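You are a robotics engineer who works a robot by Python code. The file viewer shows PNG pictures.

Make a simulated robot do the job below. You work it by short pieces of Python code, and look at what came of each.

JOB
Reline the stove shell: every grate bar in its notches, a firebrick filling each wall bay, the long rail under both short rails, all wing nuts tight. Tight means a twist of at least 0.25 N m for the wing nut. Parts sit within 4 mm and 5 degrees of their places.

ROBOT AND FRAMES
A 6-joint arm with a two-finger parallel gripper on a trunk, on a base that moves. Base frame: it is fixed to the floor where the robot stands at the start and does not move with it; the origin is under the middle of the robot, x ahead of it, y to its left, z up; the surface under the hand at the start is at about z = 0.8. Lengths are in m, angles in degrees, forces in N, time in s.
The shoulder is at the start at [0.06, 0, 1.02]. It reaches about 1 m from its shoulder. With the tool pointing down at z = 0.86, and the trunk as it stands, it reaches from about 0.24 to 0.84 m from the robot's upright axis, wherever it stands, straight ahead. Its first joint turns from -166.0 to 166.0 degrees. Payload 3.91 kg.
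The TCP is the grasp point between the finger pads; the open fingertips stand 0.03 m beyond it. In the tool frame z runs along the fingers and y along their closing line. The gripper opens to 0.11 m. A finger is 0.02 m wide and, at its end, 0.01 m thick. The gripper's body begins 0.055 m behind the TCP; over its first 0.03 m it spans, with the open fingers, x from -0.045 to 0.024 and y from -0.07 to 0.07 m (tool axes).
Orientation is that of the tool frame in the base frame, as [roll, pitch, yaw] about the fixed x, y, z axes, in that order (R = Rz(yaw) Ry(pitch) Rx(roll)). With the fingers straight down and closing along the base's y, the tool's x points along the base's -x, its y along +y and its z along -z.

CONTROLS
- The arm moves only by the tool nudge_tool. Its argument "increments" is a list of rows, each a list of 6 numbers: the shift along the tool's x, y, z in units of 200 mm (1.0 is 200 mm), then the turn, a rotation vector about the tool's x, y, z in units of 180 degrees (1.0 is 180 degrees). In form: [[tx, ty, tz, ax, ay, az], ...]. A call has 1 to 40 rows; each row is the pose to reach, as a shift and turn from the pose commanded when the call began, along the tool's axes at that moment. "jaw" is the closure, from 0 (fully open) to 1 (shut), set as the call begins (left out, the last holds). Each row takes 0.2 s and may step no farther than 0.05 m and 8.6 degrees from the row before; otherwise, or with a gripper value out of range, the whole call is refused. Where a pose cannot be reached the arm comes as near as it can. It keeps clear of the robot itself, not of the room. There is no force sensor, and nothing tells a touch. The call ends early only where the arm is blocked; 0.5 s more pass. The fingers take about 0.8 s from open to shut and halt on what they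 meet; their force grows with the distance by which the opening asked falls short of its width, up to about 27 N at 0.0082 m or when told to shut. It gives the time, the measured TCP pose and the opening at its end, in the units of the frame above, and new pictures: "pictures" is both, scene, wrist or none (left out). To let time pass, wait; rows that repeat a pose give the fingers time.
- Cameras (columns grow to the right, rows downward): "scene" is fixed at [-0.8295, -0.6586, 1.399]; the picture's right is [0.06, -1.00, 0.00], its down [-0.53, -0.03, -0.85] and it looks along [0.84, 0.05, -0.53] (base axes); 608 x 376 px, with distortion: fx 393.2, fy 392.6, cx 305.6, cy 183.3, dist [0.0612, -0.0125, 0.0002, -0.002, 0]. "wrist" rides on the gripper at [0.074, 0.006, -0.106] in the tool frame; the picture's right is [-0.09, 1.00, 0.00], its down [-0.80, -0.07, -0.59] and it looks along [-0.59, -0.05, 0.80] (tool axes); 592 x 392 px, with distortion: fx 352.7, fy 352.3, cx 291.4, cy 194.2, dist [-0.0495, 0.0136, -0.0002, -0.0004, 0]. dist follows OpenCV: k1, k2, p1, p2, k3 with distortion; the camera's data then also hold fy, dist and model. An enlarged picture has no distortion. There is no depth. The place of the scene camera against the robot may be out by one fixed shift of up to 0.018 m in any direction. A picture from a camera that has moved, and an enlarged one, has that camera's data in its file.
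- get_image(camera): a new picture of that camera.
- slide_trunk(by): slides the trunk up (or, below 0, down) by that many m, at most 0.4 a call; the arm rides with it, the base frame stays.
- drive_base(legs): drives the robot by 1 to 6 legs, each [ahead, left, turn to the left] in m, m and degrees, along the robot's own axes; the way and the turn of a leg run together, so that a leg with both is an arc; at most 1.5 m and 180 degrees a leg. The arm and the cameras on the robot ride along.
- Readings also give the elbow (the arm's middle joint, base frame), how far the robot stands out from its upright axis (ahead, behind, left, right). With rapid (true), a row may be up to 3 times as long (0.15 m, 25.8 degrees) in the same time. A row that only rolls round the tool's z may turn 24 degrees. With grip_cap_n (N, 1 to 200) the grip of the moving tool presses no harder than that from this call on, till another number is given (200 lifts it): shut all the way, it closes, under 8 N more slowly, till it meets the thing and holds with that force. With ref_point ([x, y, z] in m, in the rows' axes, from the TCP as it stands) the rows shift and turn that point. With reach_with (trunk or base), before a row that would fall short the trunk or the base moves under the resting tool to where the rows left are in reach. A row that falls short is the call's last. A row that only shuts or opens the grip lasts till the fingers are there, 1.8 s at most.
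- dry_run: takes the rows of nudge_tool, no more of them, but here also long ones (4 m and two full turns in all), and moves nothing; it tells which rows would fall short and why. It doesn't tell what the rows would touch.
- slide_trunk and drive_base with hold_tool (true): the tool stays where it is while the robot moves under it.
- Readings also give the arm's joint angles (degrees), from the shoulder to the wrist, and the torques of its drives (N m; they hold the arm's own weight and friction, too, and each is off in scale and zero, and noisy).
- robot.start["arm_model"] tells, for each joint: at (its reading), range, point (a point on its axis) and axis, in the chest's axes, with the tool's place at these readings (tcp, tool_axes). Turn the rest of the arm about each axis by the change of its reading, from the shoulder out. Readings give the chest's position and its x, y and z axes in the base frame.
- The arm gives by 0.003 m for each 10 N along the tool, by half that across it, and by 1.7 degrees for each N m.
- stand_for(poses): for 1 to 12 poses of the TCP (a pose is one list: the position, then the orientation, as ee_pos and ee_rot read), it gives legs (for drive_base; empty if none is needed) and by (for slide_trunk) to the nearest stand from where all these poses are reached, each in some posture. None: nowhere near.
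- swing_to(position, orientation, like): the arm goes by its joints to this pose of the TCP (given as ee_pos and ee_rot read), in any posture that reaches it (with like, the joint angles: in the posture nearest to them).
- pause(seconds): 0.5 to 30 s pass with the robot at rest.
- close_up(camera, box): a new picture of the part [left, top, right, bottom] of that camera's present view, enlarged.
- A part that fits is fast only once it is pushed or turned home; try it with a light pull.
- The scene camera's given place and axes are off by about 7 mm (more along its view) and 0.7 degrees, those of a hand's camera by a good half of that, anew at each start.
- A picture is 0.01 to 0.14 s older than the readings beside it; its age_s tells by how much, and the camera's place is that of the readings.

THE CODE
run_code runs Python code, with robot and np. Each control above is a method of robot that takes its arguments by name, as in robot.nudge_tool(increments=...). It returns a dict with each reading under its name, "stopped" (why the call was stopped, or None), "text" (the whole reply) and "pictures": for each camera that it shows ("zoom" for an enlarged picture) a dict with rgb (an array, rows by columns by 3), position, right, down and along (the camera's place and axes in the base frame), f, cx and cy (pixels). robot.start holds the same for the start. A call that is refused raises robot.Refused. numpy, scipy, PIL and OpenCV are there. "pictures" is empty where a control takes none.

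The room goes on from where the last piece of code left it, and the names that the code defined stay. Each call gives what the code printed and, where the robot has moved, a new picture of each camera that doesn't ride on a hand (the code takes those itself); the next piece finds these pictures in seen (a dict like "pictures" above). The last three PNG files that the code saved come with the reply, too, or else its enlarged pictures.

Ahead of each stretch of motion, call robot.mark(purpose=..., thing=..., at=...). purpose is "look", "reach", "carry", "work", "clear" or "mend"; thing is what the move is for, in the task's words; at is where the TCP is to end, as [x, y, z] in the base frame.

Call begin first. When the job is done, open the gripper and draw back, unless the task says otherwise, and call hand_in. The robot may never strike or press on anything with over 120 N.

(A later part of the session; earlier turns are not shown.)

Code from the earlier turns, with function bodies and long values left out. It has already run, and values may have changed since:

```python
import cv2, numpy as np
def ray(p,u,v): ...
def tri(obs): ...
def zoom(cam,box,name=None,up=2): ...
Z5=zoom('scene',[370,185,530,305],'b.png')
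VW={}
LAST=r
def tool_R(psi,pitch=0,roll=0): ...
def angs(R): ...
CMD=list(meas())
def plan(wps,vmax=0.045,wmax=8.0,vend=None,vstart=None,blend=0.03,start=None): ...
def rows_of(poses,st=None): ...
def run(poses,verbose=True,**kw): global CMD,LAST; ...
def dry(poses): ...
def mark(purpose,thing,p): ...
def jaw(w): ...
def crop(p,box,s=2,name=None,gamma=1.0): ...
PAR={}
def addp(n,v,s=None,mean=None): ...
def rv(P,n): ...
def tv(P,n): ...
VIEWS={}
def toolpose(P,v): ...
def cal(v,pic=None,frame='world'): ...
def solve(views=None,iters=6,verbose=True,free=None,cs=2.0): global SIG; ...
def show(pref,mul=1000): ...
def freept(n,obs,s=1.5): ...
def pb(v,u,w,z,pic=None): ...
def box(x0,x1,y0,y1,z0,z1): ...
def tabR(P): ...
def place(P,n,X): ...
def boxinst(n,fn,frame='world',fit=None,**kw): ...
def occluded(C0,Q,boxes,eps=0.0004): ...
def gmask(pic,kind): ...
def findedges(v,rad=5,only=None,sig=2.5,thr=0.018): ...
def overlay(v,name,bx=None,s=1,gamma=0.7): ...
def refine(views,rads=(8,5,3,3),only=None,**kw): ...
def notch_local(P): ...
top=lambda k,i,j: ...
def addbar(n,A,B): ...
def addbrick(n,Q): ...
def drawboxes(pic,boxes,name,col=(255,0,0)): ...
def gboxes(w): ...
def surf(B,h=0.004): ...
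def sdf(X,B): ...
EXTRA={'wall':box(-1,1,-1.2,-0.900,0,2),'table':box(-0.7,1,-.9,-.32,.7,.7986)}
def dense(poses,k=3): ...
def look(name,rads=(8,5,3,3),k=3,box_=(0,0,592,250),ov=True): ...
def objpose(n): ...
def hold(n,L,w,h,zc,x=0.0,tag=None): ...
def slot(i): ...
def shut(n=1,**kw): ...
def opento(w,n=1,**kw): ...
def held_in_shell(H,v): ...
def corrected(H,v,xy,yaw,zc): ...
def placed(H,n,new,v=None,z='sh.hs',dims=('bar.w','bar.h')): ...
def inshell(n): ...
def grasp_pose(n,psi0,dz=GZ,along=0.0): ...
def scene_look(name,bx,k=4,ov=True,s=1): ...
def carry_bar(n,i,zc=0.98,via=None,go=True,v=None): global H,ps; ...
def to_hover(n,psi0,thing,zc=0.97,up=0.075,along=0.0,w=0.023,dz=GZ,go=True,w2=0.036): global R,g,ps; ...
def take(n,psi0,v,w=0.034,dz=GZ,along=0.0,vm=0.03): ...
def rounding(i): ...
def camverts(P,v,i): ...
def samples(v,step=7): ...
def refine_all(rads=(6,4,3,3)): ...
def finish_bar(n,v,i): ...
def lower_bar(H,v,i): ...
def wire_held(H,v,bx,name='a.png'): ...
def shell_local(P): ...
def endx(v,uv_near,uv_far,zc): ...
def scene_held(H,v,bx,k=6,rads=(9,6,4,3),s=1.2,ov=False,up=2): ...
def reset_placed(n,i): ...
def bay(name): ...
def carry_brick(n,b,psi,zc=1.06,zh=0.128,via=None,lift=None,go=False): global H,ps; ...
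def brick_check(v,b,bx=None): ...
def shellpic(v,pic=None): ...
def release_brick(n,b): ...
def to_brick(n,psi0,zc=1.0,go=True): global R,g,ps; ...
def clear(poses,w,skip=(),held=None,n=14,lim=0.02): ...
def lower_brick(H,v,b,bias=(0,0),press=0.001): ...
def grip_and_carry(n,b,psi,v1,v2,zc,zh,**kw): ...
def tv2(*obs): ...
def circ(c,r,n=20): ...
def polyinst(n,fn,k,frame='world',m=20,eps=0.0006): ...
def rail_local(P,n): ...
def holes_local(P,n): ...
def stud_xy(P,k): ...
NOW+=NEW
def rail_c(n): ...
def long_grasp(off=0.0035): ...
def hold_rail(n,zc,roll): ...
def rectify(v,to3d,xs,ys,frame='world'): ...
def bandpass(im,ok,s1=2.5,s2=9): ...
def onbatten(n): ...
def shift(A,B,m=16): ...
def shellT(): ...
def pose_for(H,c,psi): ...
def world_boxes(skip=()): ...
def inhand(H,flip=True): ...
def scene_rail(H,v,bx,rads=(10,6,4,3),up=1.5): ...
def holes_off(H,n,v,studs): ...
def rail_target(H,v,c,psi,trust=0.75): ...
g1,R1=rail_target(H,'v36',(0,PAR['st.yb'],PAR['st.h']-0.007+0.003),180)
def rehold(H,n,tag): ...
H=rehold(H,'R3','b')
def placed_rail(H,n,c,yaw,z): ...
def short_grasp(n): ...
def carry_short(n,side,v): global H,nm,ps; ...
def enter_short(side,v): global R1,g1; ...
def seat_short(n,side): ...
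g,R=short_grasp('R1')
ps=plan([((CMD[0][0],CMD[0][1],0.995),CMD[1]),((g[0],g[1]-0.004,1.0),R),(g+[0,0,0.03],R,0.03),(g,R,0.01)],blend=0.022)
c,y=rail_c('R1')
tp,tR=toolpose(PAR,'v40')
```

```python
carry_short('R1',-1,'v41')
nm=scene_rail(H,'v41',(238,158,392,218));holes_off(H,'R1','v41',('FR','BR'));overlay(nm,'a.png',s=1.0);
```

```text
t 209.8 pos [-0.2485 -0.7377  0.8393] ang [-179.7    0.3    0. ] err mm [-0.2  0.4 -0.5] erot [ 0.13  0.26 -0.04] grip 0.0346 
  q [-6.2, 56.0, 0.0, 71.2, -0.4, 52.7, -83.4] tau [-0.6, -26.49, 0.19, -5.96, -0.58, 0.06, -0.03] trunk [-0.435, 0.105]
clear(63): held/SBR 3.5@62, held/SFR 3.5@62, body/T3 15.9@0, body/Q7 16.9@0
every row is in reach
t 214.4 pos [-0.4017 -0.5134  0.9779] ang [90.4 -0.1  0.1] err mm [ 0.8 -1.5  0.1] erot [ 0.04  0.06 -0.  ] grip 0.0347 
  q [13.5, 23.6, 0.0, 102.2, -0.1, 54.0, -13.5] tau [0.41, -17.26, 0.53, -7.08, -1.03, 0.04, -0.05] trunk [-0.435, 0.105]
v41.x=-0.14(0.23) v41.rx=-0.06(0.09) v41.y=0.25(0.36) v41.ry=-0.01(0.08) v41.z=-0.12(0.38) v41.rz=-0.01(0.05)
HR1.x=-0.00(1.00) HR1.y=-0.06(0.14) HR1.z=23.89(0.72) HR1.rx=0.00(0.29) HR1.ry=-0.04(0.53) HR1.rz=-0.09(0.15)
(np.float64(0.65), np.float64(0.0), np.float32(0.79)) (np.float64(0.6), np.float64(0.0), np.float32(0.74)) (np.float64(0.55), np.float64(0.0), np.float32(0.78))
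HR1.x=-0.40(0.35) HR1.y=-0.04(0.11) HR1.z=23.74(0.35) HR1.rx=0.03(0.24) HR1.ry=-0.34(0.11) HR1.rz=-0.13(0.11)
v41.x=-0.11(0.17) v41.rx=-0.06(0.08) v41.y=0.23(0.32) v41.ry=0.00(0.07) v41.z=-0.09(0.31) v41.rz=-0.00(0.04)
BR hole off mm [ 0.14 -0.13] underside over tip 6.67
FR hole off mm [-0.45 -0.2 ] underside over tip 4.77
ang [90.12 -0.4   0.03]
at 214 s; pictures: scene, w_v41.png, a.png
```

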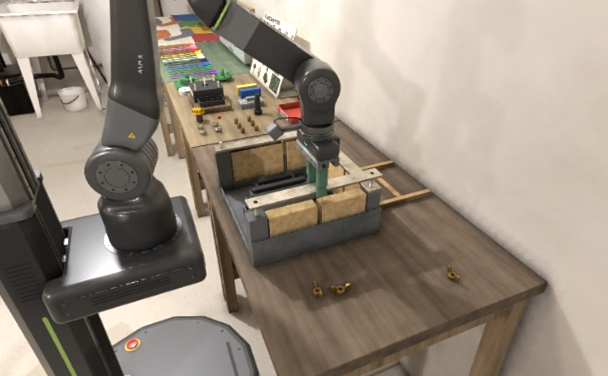

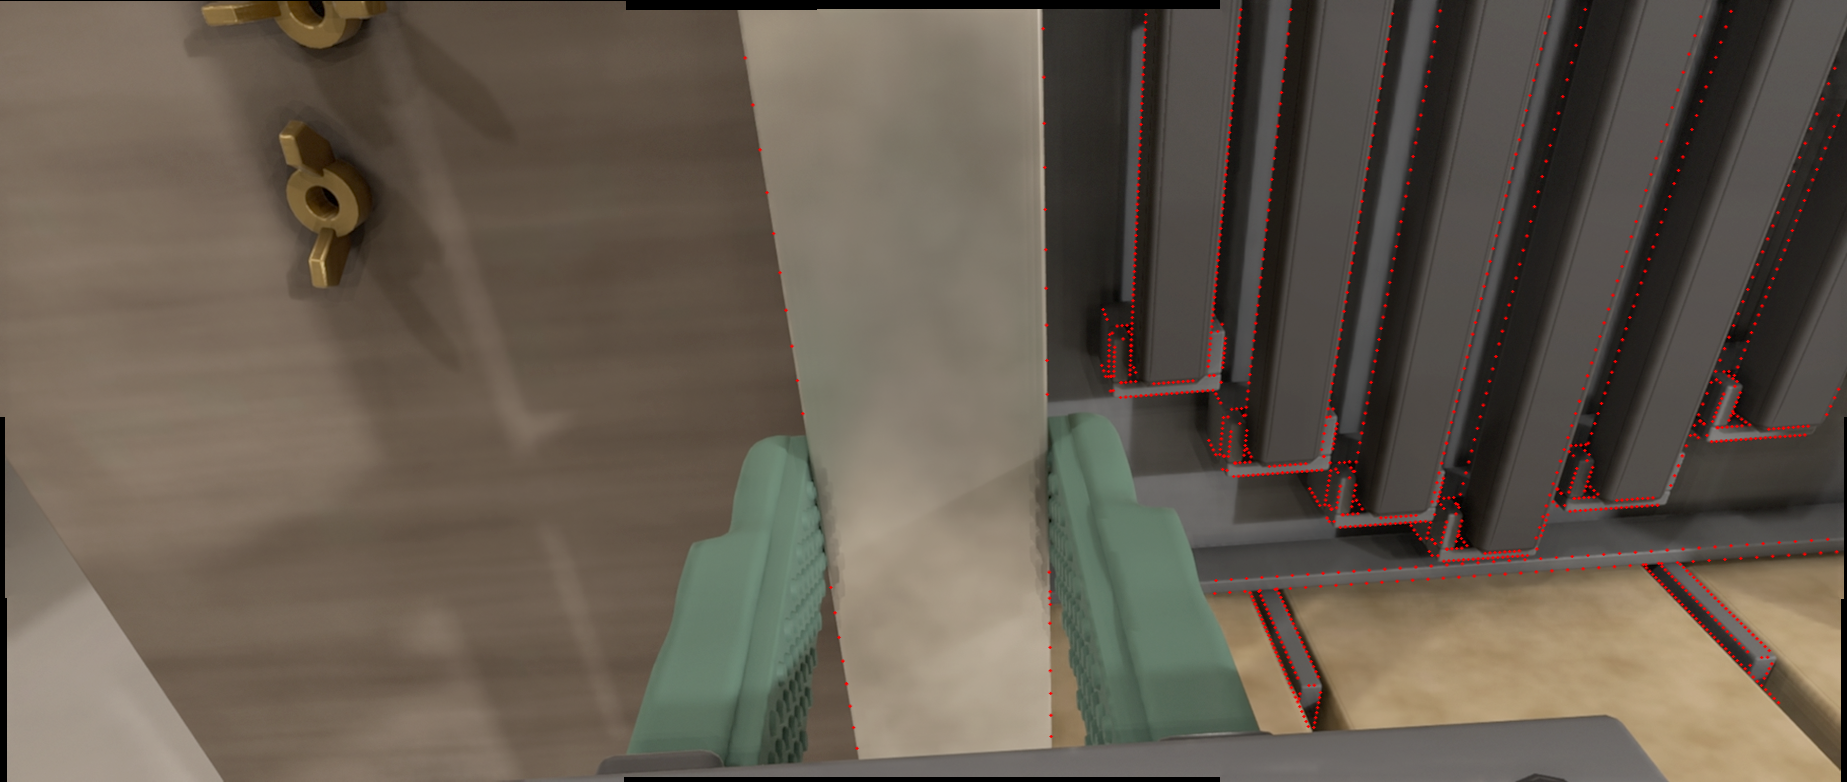

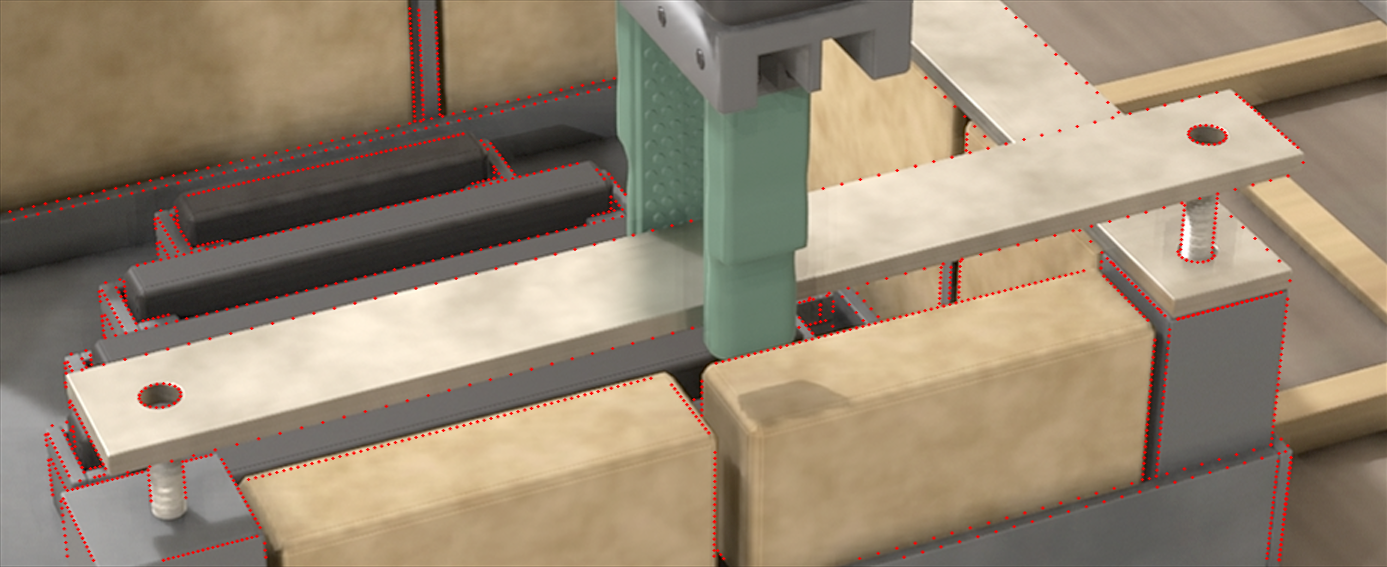

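```python
PAR[H+'.x']=-0.0005
enter_short(-1,'v41')
ZA=zoom('scene',[238,150,392,245],'a.png')
```

```text
[  0.1047   0.1579 -12.6969]
t 215.7 pos [-0.4027 -0.5129  0.9658] ang [90.4  0.4 -0.1] err mm [-0.3 -1.1  0.7] erot [ 0.16 -0.11  0.12] grip 0.0347 
  q [13.7, 25.1, 0.0, 102.6, 0.0, 52.6, -13.7] tau [0.12, -17.08, -0.18, -6.94, -0.95, -0.03, 0.03] trunk [-0.435, 0.105]
at 216 s; pictures: scene, a.png
```

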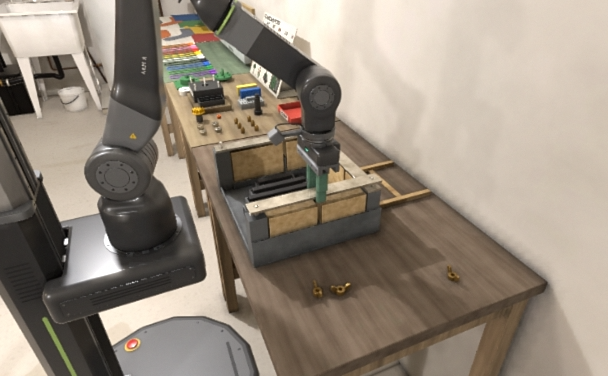

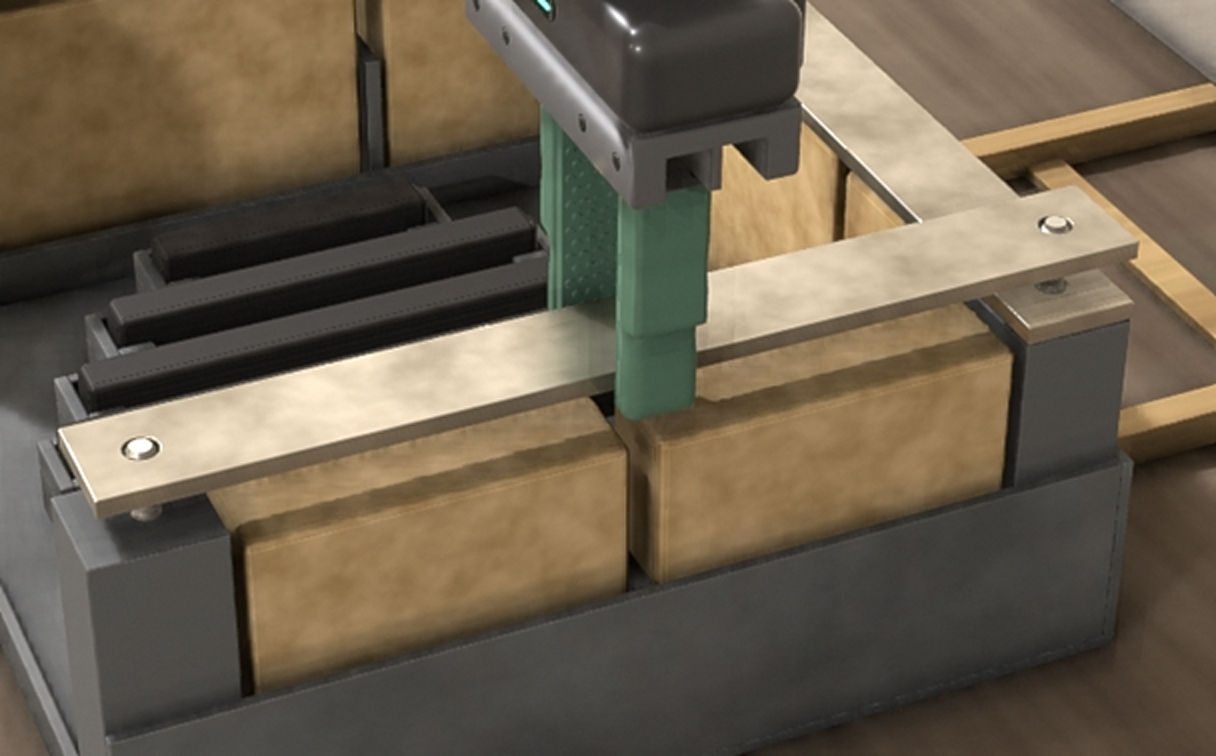

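```python
seat_short('R1',-1)
ZA=zoom('scene',[238,150,392,245],'a.png')
ZN=zoom('scene',[295,262,375,312],'b.png')
crop(VW['v25'],(1080,80,1420,430),3,'c.png',0.8);
```

```text
t 216.8 pos [-0.4031 -0.512   0.9511] ang [90.4  0.4 -0.1] err mm [-0.7 -0.2  1.3] erot [ 0.16 -0.11  0.12] grip 0.0347 
  q [13.7, 26.7, 0.0, 103.5, -0.1, 50.1, -13.7] tau [0.07, -17.61, -0.1, -6.5, -0.92, 0.03, 0.04] trunk [-0.435, 0.105]
t 217.5 pos [-0.4027 -0.5118  0.9493] ang [90.4  0.4 -0.1] err mm [-0.2  0.  -0.5] erot [ 0.16 -0.11  0.12] grip 0.0476 
  q [13.7, 26.8, 0.0, 103.5, -0.1, 50.0, -13.7] tau [0.5, -15.27, 0.05, -5.88, -0.52, 0.08, 0.05] trunk [-0.435, 0.105]
at 218 s; pictures: scene, a.png, b.png, c.png
```

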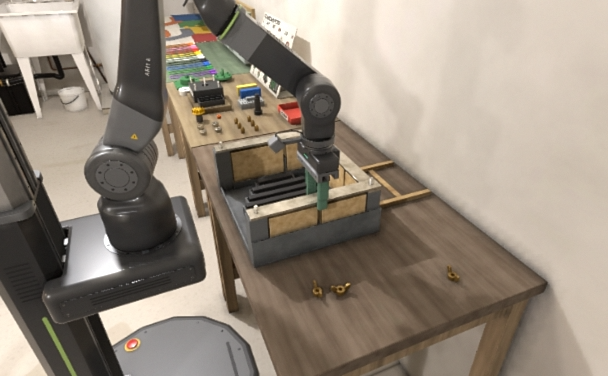

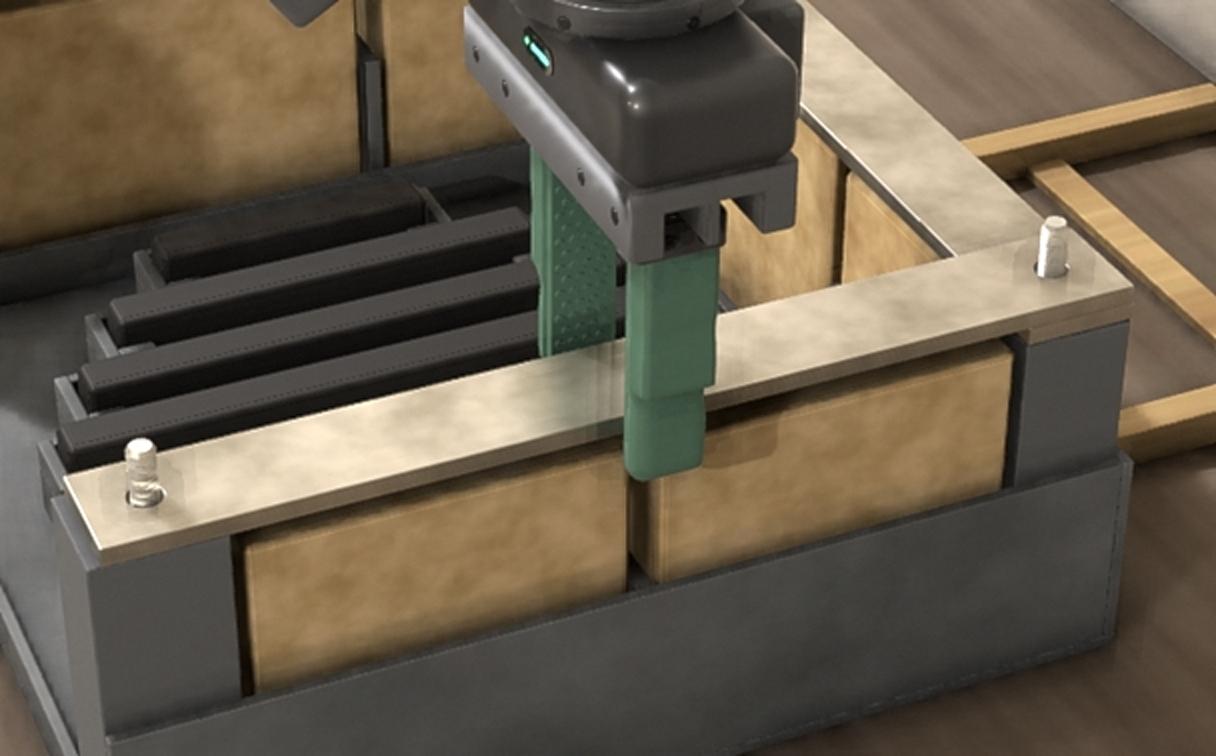

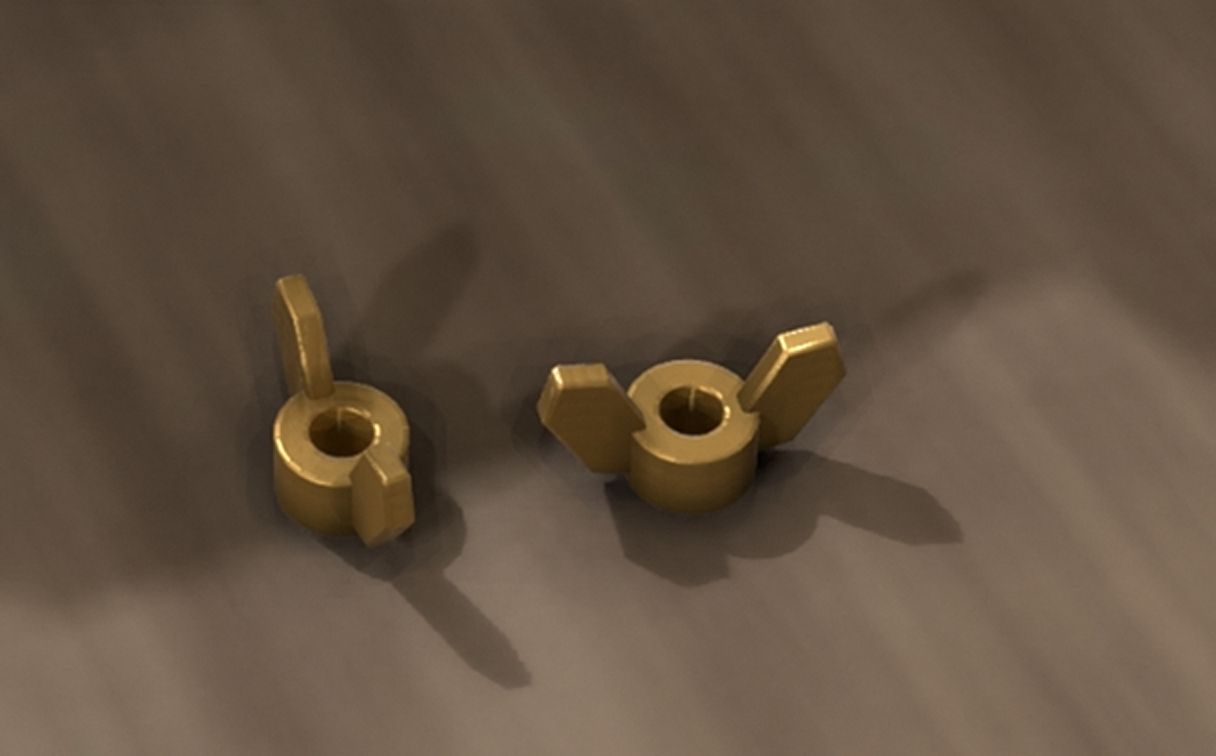

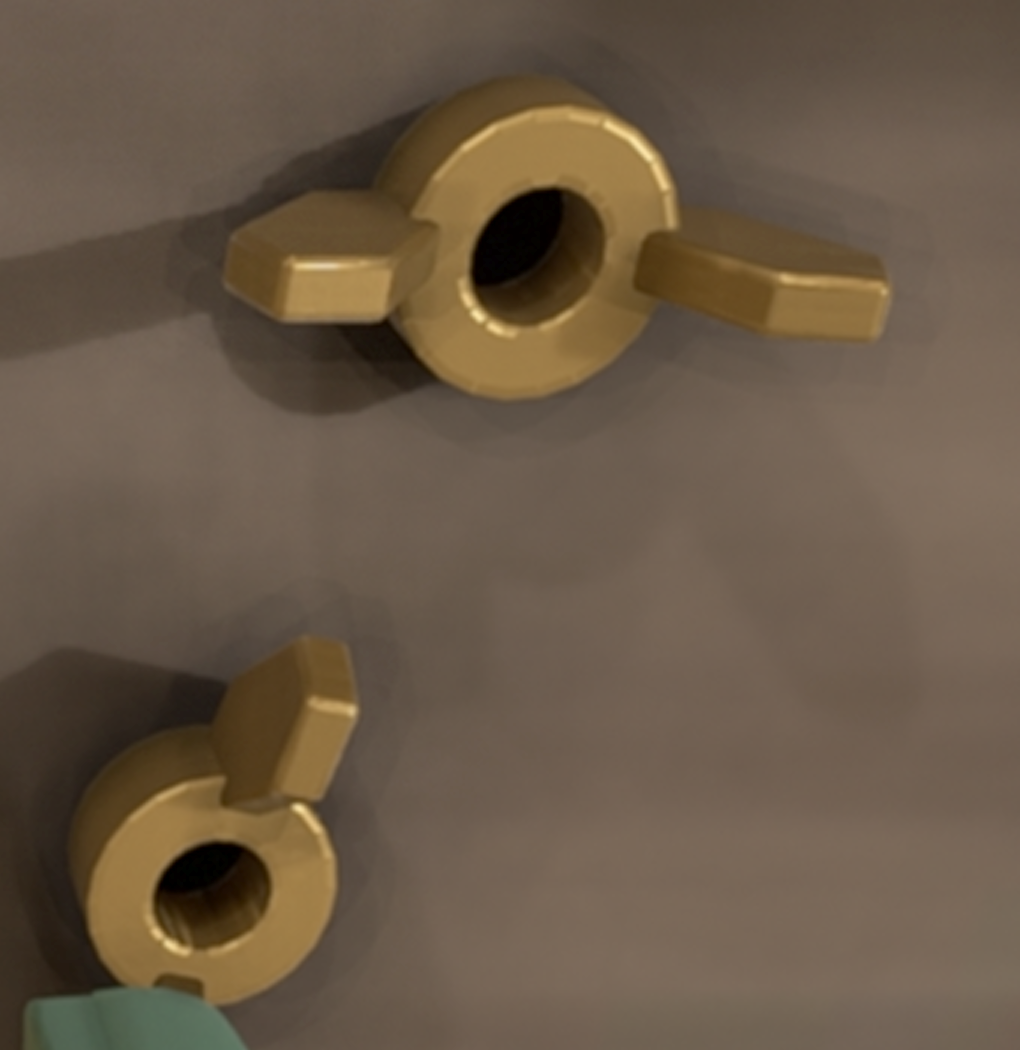

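```python
C25=crop(VW['v25'],(1080,80,1420,430),3)
def t3(*obs):
    X,e=tri([(cal(v,p),u,w) for v,p,u,w in obs]);return X,np.round(np.array(e)*1000,2)
zt=lambda X:X[2]-place({**PAR,'o.x':X[0],'o.y':X[1],'o.yaw':0},'o',np.zeros((1,3)))[0][2]
N1=t3(('v25',C25,538,256),('sc0',ZN,342,431),('v17',None,1173,177),('v28',None,477,196));print('N1',N1,zt(N1[0]))
N2=t3(('v25',C25,213,894),('sc0',ZN,693,410),('v17',None,1345,216),('v28',None,477,332));print('N2',N2,zt(N2[0]))
N3=t3(('v29',None,293,161),('v15',None,398,343),('v30',None,424,605),('sc0',Z5,628,563));print('N3',N3,zt(N3[0]))
N4=t3(('v13',None,1128,271),('v8',None,62,413),('v20',None,1115,366),('v3',None,786,604));print('N4',N4,zt(N4[0]))
zh=N1[0][2]
print('hub dia',np.linalg.norm(pb('v25',560,107,zh,C25)-pb('v25',515,399,zh,C25)),'bore',np.linalg.norm(pb('v25',548,188,zh,C25)-pb('v25',528,325,zh,C25)))
W1=t3(('v25',C25,335,292),('sc0',ZN,391,468),('v17',None,1176,247));W2=t3(('v25',C25,828,309),('sc0',ZN,296,297),('v17',None,1188,124));print('wing tops',W1,W2,zt(W1[0]),zt(W2[0]),np.linalg.norm(W1[0]-W2[0]))
zw=W1[0][2]
for nme,v,a,b in(('N1','v17',(1176,247),(1188,124)),('N2','v17',(1294,219),(1412,233)),('N2','v28',(462,298),(475,382)),('N3','v29',(207,211),(340,136)),('N4','v13',(1160,220),(1107,347))):
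    A=pb(v,*a,zw);B=pb(v,*b,zw);print(nme,(A+B)/2,np.linalg.norm(A-B),np.degrees(np.arctan2(*(B-A)[1::-1])))
# side profile of nut 2 from the scene camera, in the plane of its wings
A=pb('v17',1294,219,zw);B=pb('v17',1412,233,zw);e=(B-A)/np.linalg.norm(B-A);nrm=np.cross([0,0,1],e);c=cal('sc0',ZN)
if nrm@(c['position']-N2[0])<0:nrm=-nrm
for uv in((541,415),(559,385),(607,381),(645,429),(595,471),(757,412),(783,350),(835,339),(846,370),(792,441)):
    o,d=ray(c,*uv);X=o+d*((N2[0]+nrm*0.002-o)@nrm)/(d@nrm);print(uv,round((X-N2[0])@e*1000,1),round(zt(X)*1000,1))
```

```text
N1 (array([-0.5463, -0.4509,  0.8084]), array([0.41, 0.33, 0.16, 0.29])) 0.009708322387383173
N2 (array([-0.5608, -0.4956,  0.808 ]), array([0.53, 0.28, 0.13, 0.14])) 0.00923396376620711
N3 (array([-0.6159, -0.7294,  0.8085]), array([0.44, 0.59, 0.47, 0.28])) 0.009154430696097449
N4 (array([-0.0188, -0.6618,  0.8083]), array([0.14, 0.28, 0.07, 0.3 ])) 0.0094391998545299
hub dia 0.017902766230742596 bore 0.0084085074312039
wing tops (array([-0.5614, -0.4508,  0.817 ]), array([0.12, 0.38, 0.26])) (array([-0.5314, -0.451 ,  0.8194]), array([0.28, 0.14, 0.42])) 0.018331488893093884 0.020770383185621855 0.030093698268472226
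N1 [-0.5467 -0.4512  0.817 ] 0.029342115254839648 -2.8115129685215536
N2 [-0.5605 -0.4948  0.817 ] 0.030849709062012214 -102.21383625537605
N2 [-0.5606 -0.4953  0.817 ] 0.03009303402604663 -100.28439140482266
N3 [-0.6157 -0.7293  0.817 ] 0.032845598749417615 -7.907962643036877
N4 [-0.0182 -0.6619  0.817 ] 0.031139614313838826 -2.6559645216117582
(541, 415) -21.2 15.1
(559, 385) -18.9 20.2
(607, 381) -12.4 19.7
(645, 429) -6.9 9.5
(595, 471) -13.5 2.8
(757, 412) 8.4 9.5
(783, 350) 11.5 20.6
(835, 339) 18.5 21.3
(846, 370) 20.4 15.1
(792, 441) 13.6 2.9
at 218 s; pictures: none, as the robot has not moved
```

```python
for k in('nut1','nut3','nut4'): EXTRA.pop(k)
for k,v in dict(h=.0095,R=.009,b=.0042).items(): addp('nu.'+k,v,.0004)
def nut_circles(P): return np.vstack([circ((0,0,P['nu.h']),P['nu.R']),circ((0,0,P['nu.h']),P['nu.b'])])
def nut_wings(P): return np.vstack([box(s*.0118,s*.0187,-.002,.002,.008,.0202) for s in(-1,1)]+[box(s*.008,s*.0118,-.002,.002,.003,.014) for s in(-1,1)]+[box(-.0075,.0075,-.0045,.0045,0,.0088)])
topw=lambda k,i,j:k<2 and (i&1) and (j&1)
for n,(x,y,a) in dict(N1=(-.5464,-.451,-2),N2=(-.5607,-.4954,79),N3=(-.6158,-.7294,-8),N4=(-.0186,-.6618,-2.7)).items():
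    addp(n+'.x',x,.002);addp(n+'.y',y,.002);addp(n+'.yaw',np.radians(a),.05)
    polyinst(n,lambda P,n=n:place(P,n,nut_circles(P)),2,eps=0.0004);boxinst(n+'w',lambda P,n=n:place(P,n,nut_wings(P)),fit=topw,r=0)
NN=['N1','N2','N3','N4','N1w','N2w','N3w','N4w'];NOW+=NN
use=['v1','v2','v3','v8','v13','v15','v17','v20','v23','v25','v28','v29','v30','v41']
for v in use: VIEWS[v]['inst']+=NN
for rad in(4,3,3):
    for v in use: findedges(v,rad,NN)
    solve(iters=2,verbose=False)
show('N');print(PAR['nu.h'],PAR['nu.R'],PAR['nu.b'])
NZ=0.0323
g,R=grasp_pose('N2',80,NZ)
ps=plan([((CMD[0][0],CMD[0][1],0.99),CMD[1]),((g[0],g[1],0.975),R),(g+[0,0,0.05],R)],blend=0.025)
clear(dense(ps),0.048);clear([(g+[0,0,z],R) for z in np.linspace(.05,0,6)],0.028)
def stud_top(k): return place(PAR,'sh',np.array([[*stud_xy(PAR,k),PAR['st.h']]]))[0]
s=stud_top('FR')
tr=[((g[0],g[1],1.0),tool_R(150)),((s[0],s[1],1.0),tool_R(236))]+[(s+[0,0,0.02],tool_R(a)) for a in range(236,-101,-48)]
print(robot.dry_run(increments=rows_of([(np.array(p),R_) for p,R_ in tr]))['text'])
mark('reach','wing nut',g)
run(ps);look('v42');show('N2')
```

```text
N1.x=-546.01(0.21) N1.y=-450.95(0.21) N1.yaw=-1.78(0.50) N2.x=-560.70(0.20) N2.y=-495.38(0.22) N2.yaw=79.30(0.58) N3.x=-615.69(0.28) N3.y=-729.38(0.28) N3.yaw=-8.69(0.63) N4.x=-18.60(0.20) N4.y=-661.95(0.22) N4.yaw=-1.75(0.85)
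0.009584158454725449 0.009161138819464938 0.004214330362036283
clear(27): fing/T1 6.3@0, fing/Q4 11.4@0, fing/Q3 11.8@0
clear(6): fing/table 2.4@5, fing/N2w 9.5@5
would fall short: row 10 (row 10: joint 6 at its end (1 is at the shoulder); short by 0.001 m and 17.0 degrees; another posture of the arm reaches the last pose; with reach_with the robot looks for a place from which the rows are in reach)
t 220.3 pos [-0.5613 -0.496   0.8813] ang [79.6  0.1 -0.1] err mm [-0.6 -0.6  0.3] erot [ 0.08 -0.12  0.3 ] grip 0.0476 
  q [34.2, 41.0, 0.0, 94.2, 0.1, 44.8, -23.2] tau [-0.15, -20.61, 0.3, -4.74, -0.57, 0.1, 0.13] trunk [-0.435, 0.105]
v42.x=-0.12(0.26) v42.rx=0.04(0.14) v42.y=0.56(0.27) v42.ry=0.01(0.14) v42.z=-0.18(0.50) v42.rz=0.04(0.13)
N2.x=-560.70(0.19) N2.y=-495.43(0.22) N2.yaw=79.22(0.47)
at 220 s; pictures: scene, w_v42.png
```

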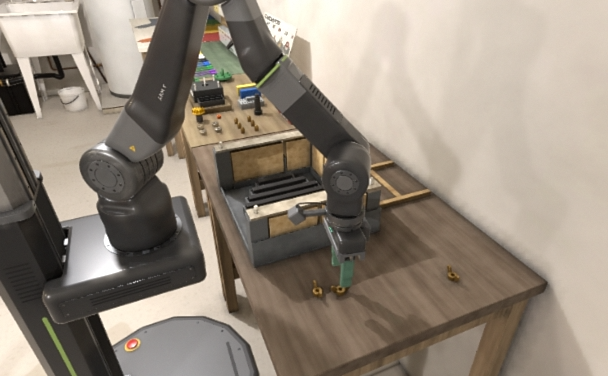

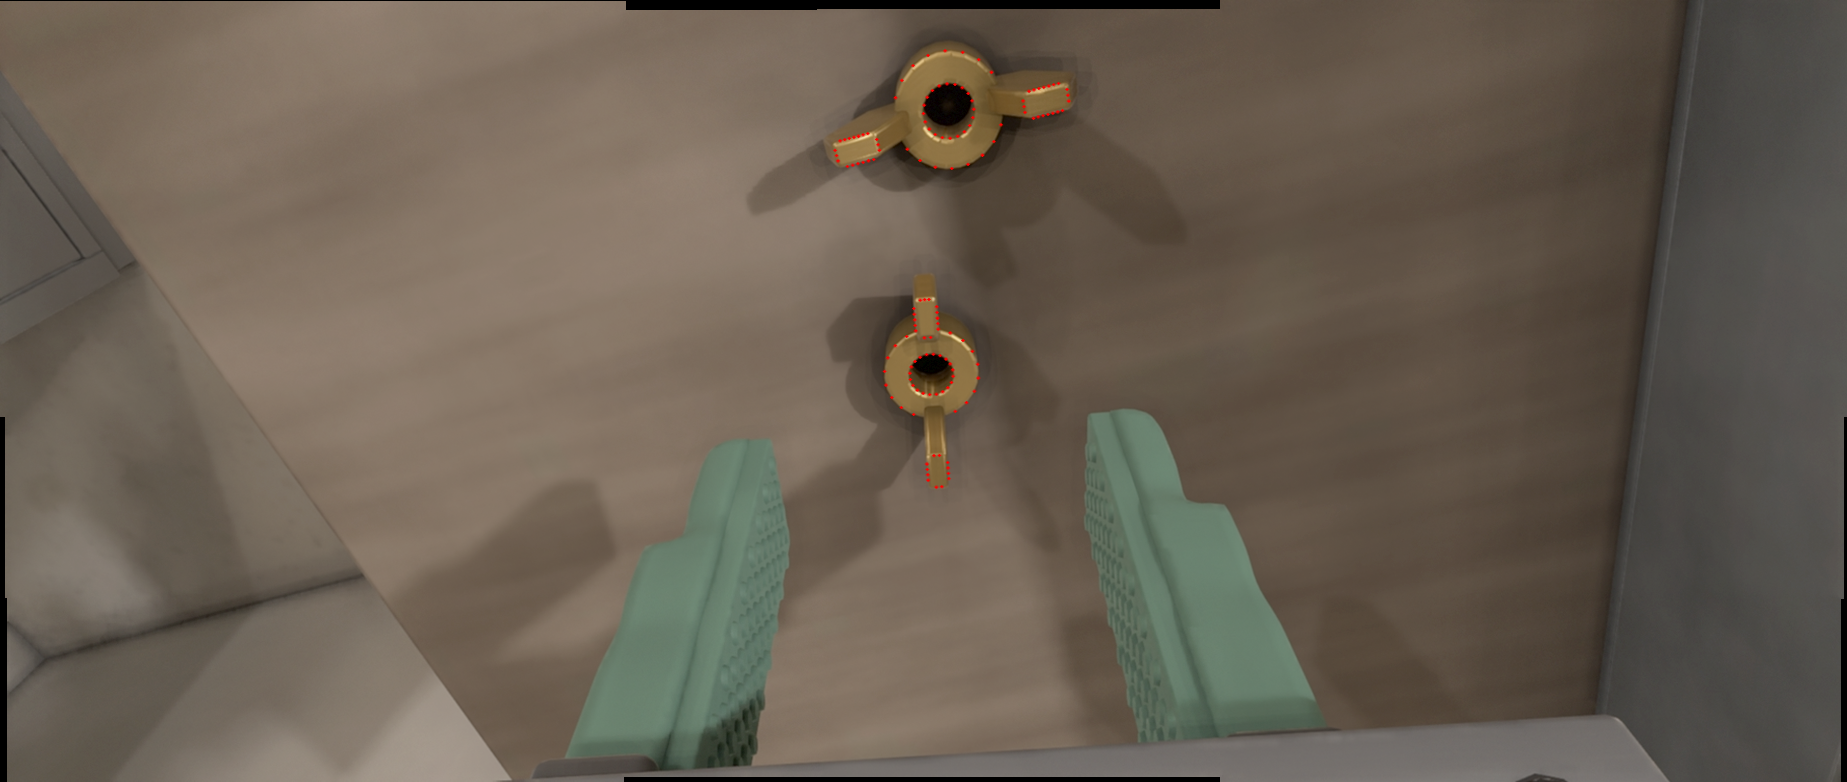

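```python
def hold_nut(n,x=0.0,tag='',zc=NZ):
    H='H'+n+tag
    addp(H+'.x',x,.0015);addp(H+'.y',0,.0004);addp(H+'.z',zc,.0006);addp(H+'.rx',0,.005);addp(H+'.ry',0,.02);addp(H+'.rz',0,.05)
    FL=np.array([1,-1,-1.])
    polyinst(H,lambda P:(nut_circles(P)*FL)@rv(P,H).T+tv(P,H),2,frame='tool',eps=0.0004)
    boxinst(H+'w',lambda P:(nut_wings(P)*FL)@rv(P,H).T+tv(P,H),frame='tool',fit=topw,r=0)
    for k in(n,n+'w'):
        if k in NOW: NOW.remove(k)
    NOW.extend([H,H+'w']);return H
g,R=grasp_pose('N2',80,NZ)
run(plan([(g+[0,0,0.012],R,0.014),(g,R,0.005)],blend=0.002),jaw=jaw(0.028))
shut()
H=hold_nut('N2')
look('v43',ov=False);show(H);overlay('v43','a.png',(600,250,1300,782),2)
ZA=zoom('scene',[305,255,385,305],'b.png')
```

```text
t 221.9 pos [-0.5619 -0.4971  0.8321] ang [79.6  0.2 -0.2] err mm [-1.2 -1.7  1.1] erot [ 0.16 -0.23  0.38] grip 0.0278 
  q [34.1, 46.8, 0.0, 94.9, 0.1, 38.4, -23.2] tau [0.22, -21.87, -0.43, -3.71, -0.55, -0.04, 0.04] trunk [-0.435, 0.105]
t 222.7 pos [-0.5609 -0.4961  0.8324] ang [79.6  0.2 -0.2] err mm [-0.2 -0.7  1.4] erot [ 0.16 -0.23  0.38] grip 0.0168 
  q [34.1, 46.8, 0.0, 94.9, 0.2, 38.6, -23.3] tau [0.82, -20.8, 0.32, -4.61, -0.54, -0.01, -0.03] trunk [-0.435, 0.105]
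v43.x=0.35(0.24) v43.rx=0.01(0.15) v43.y=-0.33(0.25) v43.ry=-0.01(0.15) v43.z=0.08(0.54) v43.rz=-0.02(0.14)
HN2.x=0.50(0.46) HN2.y=-0.00(0.16) HN2.z=32.39(0.56) HN2.rx=0.01(0.28) HN2.ry=0.22(0.88) HN2.rz=0.38(0.71)
at 223 s; pictures: scene, a.png, b.png
```

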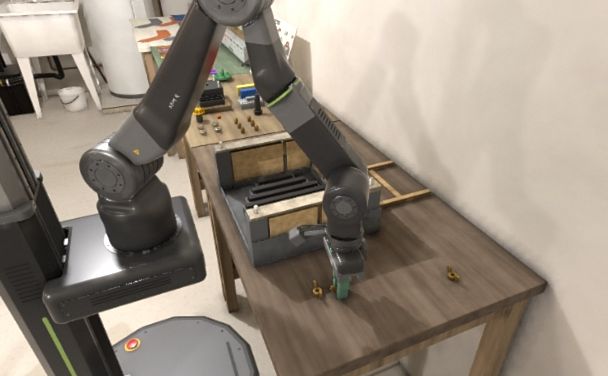

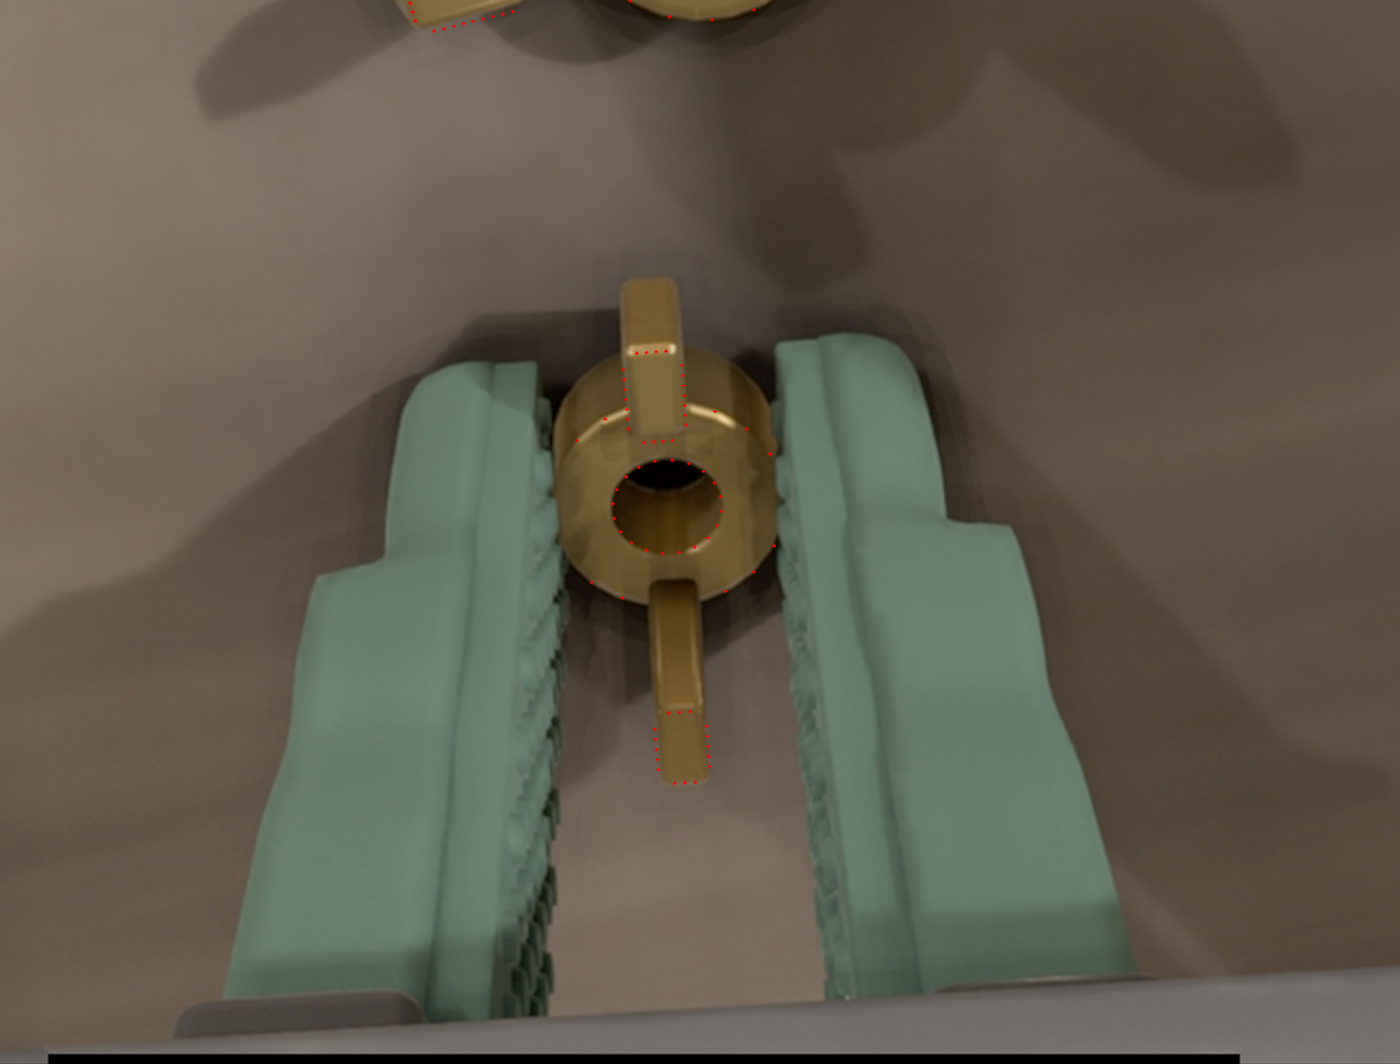

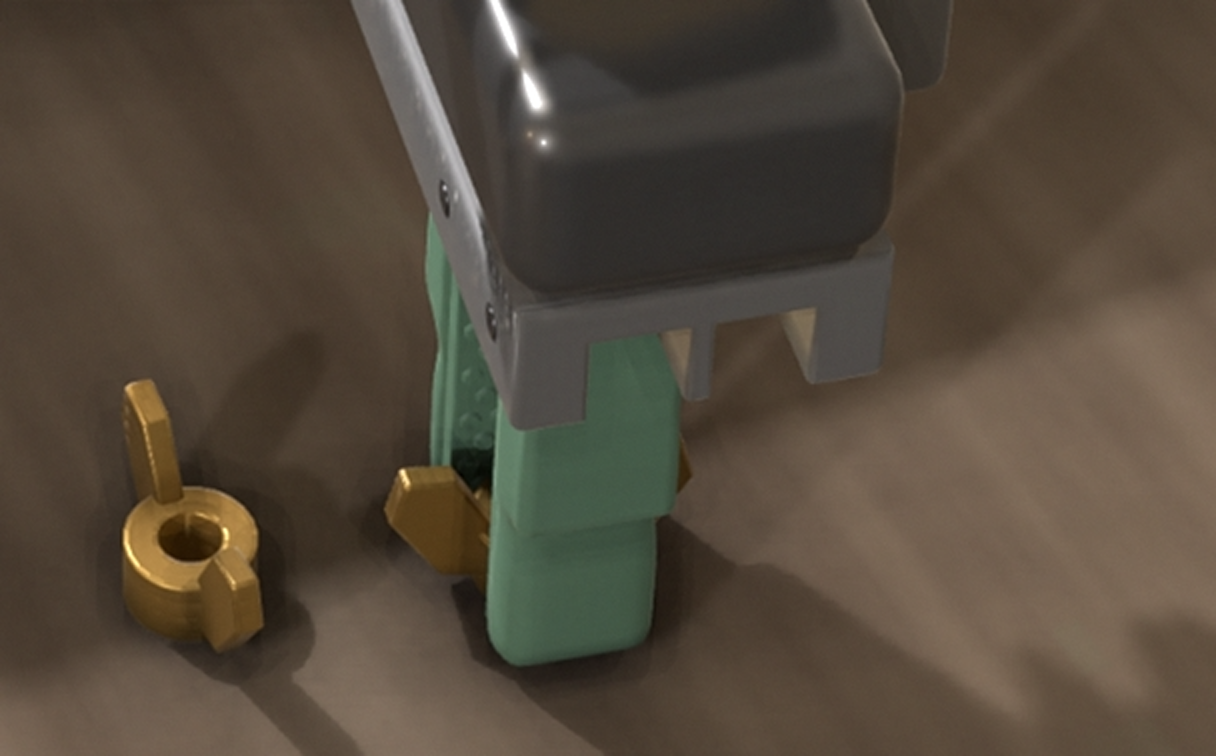

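```python
import inspect
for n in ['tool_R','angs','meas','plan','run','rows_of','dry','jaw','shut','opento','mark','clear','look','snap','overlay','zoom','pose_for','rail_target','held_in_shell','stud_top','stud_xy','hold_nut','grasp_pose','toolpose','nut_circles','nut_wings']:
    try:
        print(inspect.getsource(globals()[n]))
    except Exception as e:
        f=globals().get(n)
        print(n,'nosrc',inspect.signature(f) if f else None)
print(CMD[0],angs(CMD[1]))
print({k:v for k,v in LAST.items() if k not in('pictures','text')})
```

```text
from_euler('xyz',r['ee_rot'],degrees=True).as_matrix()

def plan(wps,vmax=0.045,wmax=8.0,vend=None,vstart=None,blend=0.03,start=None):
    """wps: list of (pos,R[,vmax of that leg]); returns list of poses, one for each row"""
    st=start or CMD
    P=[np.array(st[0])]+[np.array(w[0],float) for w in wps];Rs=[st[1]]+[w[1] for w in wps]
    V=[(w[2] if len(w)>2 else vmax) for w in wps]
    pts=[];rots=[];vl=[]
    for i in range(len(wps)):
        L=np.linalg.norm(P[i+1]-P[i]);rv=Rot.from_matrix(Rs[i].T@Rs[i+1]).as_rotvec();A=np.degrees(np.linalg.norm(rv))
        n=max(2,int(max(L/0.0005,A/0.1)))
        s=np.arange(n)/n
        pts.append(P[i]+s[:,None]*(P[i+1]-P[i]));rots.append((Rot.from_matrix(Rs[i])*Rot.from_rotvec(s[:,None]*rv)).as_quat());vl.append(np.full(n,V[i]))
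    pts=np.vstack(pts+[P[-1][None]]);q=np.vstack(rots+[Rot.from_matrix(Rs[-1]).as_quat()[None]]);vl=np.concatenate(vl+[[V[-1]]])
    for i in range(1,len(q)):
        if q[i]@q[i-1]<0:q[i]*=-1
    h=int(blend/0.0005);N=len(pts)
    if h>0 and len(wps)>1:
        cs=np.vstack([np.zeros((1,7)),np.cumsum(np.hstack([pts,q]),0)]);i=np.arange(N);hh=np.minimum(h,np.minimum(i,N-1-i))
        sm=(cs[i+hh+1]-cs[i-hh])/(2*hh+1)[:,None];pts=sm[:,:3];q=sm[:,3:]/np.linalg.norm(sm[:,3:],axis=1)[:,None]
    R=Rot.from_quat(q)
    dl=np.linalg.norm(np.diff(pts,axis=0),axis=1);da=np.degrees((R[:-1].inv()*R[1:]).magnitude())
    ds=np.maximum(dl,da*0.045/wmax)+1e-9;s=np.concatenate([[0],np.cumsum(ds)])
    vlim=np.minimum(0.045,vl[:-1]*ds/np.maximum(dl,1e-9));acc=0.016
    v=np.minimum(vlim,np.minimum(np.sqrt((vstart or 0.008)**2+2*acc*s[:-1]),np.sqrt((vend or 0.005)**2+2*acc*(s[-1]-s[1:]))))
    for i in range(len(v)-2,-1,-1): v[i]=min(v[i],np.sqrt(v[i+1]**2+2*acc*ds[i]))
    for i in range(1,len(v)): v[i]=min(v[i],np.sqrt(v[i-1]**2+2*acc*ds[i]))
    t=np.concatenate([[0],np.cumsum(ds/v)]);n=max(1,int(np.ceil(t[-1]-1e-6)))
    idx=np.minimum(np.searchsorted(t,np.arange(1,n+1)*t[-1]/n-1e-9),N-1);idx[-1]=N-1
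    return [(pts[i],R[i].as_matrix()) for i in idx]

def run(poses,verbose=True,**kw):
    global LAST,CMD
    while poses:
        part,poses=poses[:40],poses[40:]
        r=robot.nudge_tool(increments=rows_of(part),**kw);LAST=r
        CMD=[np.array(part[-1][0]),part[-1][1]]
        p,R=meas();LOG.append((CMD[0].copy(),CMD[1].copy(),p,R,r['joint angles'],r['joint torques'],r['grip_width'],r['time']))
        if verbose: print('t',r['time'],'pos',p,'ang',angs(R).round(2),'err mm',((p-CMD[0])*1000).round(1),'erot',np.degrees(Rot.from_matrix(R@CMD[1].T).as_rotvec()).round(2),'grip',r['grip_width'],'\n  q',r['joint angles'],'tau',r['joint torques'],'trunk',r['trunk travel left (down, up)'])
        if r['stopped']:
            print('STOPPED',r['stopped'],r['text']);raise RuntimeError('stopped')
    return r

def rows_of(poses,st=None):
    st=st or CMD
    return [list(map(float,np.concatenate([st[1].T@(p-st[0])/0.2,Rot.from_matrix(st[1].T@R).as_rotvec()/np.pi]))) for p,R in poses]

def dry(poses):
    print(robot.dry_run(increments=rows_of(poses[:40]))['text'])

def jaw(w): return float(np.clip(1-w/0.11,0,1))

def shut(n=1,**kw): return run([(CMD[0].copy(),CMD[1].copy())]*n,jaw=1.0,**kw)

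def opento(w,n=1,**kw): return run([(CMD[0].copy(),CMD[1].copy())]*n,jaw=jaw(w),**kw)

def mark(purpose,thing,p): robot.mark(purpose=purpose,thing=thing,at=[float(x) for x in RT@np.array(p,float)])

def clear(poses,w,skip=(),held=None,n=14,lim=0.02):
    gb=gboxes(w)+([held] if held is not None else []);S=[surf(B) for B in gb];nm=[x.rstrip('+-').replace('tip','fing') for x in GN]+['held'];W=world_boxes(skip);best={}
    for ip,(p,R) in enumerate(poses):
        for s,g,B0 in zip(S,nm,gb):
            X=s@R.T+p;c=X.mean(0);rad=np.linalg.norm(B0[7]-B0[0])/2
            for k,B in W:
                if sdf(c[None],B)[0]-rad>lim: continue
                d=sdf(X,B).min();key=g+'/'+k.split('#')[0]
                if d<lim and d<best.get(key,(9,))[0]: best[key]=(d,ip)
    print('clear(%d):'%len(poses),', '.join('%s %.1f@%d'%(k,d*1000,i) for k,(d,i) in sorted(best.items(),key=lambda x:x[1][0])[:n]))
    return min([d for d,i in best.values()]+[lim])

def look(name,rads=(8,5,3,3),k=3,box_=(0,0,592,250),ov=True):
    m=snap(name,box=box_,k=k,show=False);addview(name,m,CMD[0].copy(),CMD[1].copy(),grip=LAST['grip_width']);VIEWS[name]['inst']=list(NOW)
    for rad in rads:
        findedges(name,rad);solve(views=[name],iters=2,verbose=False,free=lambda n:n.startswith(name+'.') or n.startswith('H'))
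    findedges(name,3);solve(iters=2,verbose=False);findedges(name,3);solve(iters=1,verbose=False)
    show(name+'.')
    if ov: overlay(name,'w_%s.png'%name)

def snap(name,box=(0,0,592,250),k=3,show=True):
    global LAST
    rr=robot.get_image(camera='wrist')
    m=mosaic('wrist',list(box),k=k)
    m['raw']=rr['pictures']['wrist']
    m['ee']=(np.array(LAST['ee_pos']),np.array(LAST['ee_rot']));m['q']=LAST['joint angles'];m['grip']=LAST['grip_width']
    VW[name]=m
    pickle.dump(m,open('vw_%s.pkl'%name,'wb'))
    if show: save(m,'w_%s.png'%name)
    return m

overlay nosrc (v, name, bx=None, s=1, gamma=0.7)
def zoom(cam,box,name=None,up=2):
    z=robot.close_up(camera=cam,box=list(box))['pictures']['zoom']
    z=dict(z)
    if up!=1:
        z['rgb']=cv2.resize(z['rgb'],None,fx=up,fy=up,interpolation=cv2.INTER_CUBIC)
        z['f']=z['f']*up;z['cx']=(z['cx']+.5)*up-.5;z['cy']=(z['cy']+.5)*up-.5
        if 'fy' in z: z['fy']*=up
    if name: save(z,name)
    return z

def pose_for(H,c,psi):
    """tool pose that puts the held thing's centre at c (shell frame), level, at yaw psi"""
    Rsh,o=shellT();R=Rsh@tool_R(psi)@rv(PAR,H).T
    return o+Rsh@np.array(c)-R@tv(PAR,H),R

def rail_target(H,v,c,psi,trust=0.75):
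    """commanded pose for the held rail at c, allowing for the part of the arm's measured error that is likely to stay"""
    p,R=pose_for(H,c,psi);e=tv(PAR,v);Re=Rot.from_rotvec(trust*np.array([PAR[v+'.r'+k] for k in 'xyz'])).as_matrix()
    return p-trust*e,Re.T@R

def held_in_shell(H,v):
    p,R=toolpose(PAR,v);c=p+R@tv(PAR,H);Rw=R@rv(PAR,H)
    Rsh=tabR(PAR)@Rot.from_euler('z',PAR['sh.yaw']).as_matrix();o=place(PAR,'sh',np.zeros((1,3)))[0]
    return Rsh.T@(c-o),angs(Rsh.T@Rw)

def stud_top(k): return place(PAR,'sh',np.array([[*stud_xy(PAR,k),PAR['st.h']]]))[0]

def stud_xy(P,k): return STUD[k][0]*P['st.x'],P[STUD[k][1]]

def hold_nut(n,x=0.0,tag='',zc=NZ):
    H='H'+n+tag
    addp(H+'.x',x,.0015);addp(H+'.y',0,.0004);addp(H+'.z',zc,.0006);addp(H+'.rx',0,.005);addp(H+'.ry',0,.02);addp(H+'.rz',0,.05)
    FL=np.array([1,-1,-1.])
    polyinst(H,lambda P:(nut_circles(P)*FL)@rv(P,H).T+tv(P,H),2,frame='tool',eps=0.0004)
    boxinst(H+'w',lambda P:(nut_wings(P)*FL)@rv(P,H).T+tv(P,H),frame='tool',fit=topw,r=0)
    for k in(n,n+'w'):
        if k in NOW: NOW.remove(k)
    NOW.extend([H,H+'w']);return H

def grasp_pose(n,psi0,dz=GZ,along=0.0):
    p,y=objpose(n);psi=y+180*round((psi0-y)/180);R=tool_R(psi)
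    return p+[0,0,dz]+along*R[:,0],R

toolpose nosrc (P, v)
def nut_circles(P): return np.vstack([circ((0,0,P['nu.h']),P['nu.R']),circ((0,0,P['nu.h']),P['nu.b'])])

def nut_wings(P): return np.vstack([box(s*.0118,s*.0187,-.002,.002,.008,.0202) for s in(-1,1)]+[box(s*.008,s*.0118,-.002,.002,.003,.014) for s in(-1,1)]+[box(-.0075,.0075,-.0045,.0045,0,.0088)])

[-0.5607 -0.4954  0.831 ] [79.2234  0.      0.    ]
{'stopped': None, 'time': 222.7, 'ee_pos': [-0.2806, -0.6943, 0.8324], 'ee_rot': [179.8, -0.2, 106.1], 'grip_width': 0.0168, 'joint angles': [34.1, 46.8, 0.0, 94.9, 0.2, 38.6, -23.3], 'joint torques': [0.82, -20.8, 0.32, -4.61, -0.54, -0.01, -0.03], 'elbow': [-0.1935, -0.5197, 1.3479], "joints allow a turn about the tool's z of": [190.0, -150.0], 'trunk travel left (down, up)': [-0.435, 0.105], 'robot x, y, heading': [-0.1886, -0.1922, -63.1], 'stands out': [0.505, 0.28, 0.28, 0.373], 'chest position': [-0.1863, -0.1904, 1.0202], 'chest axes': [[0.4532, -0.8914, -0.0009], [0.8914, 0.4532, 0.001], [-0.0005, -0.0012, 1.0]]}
at 223 s; pictures: none, as the robot has not moved
```

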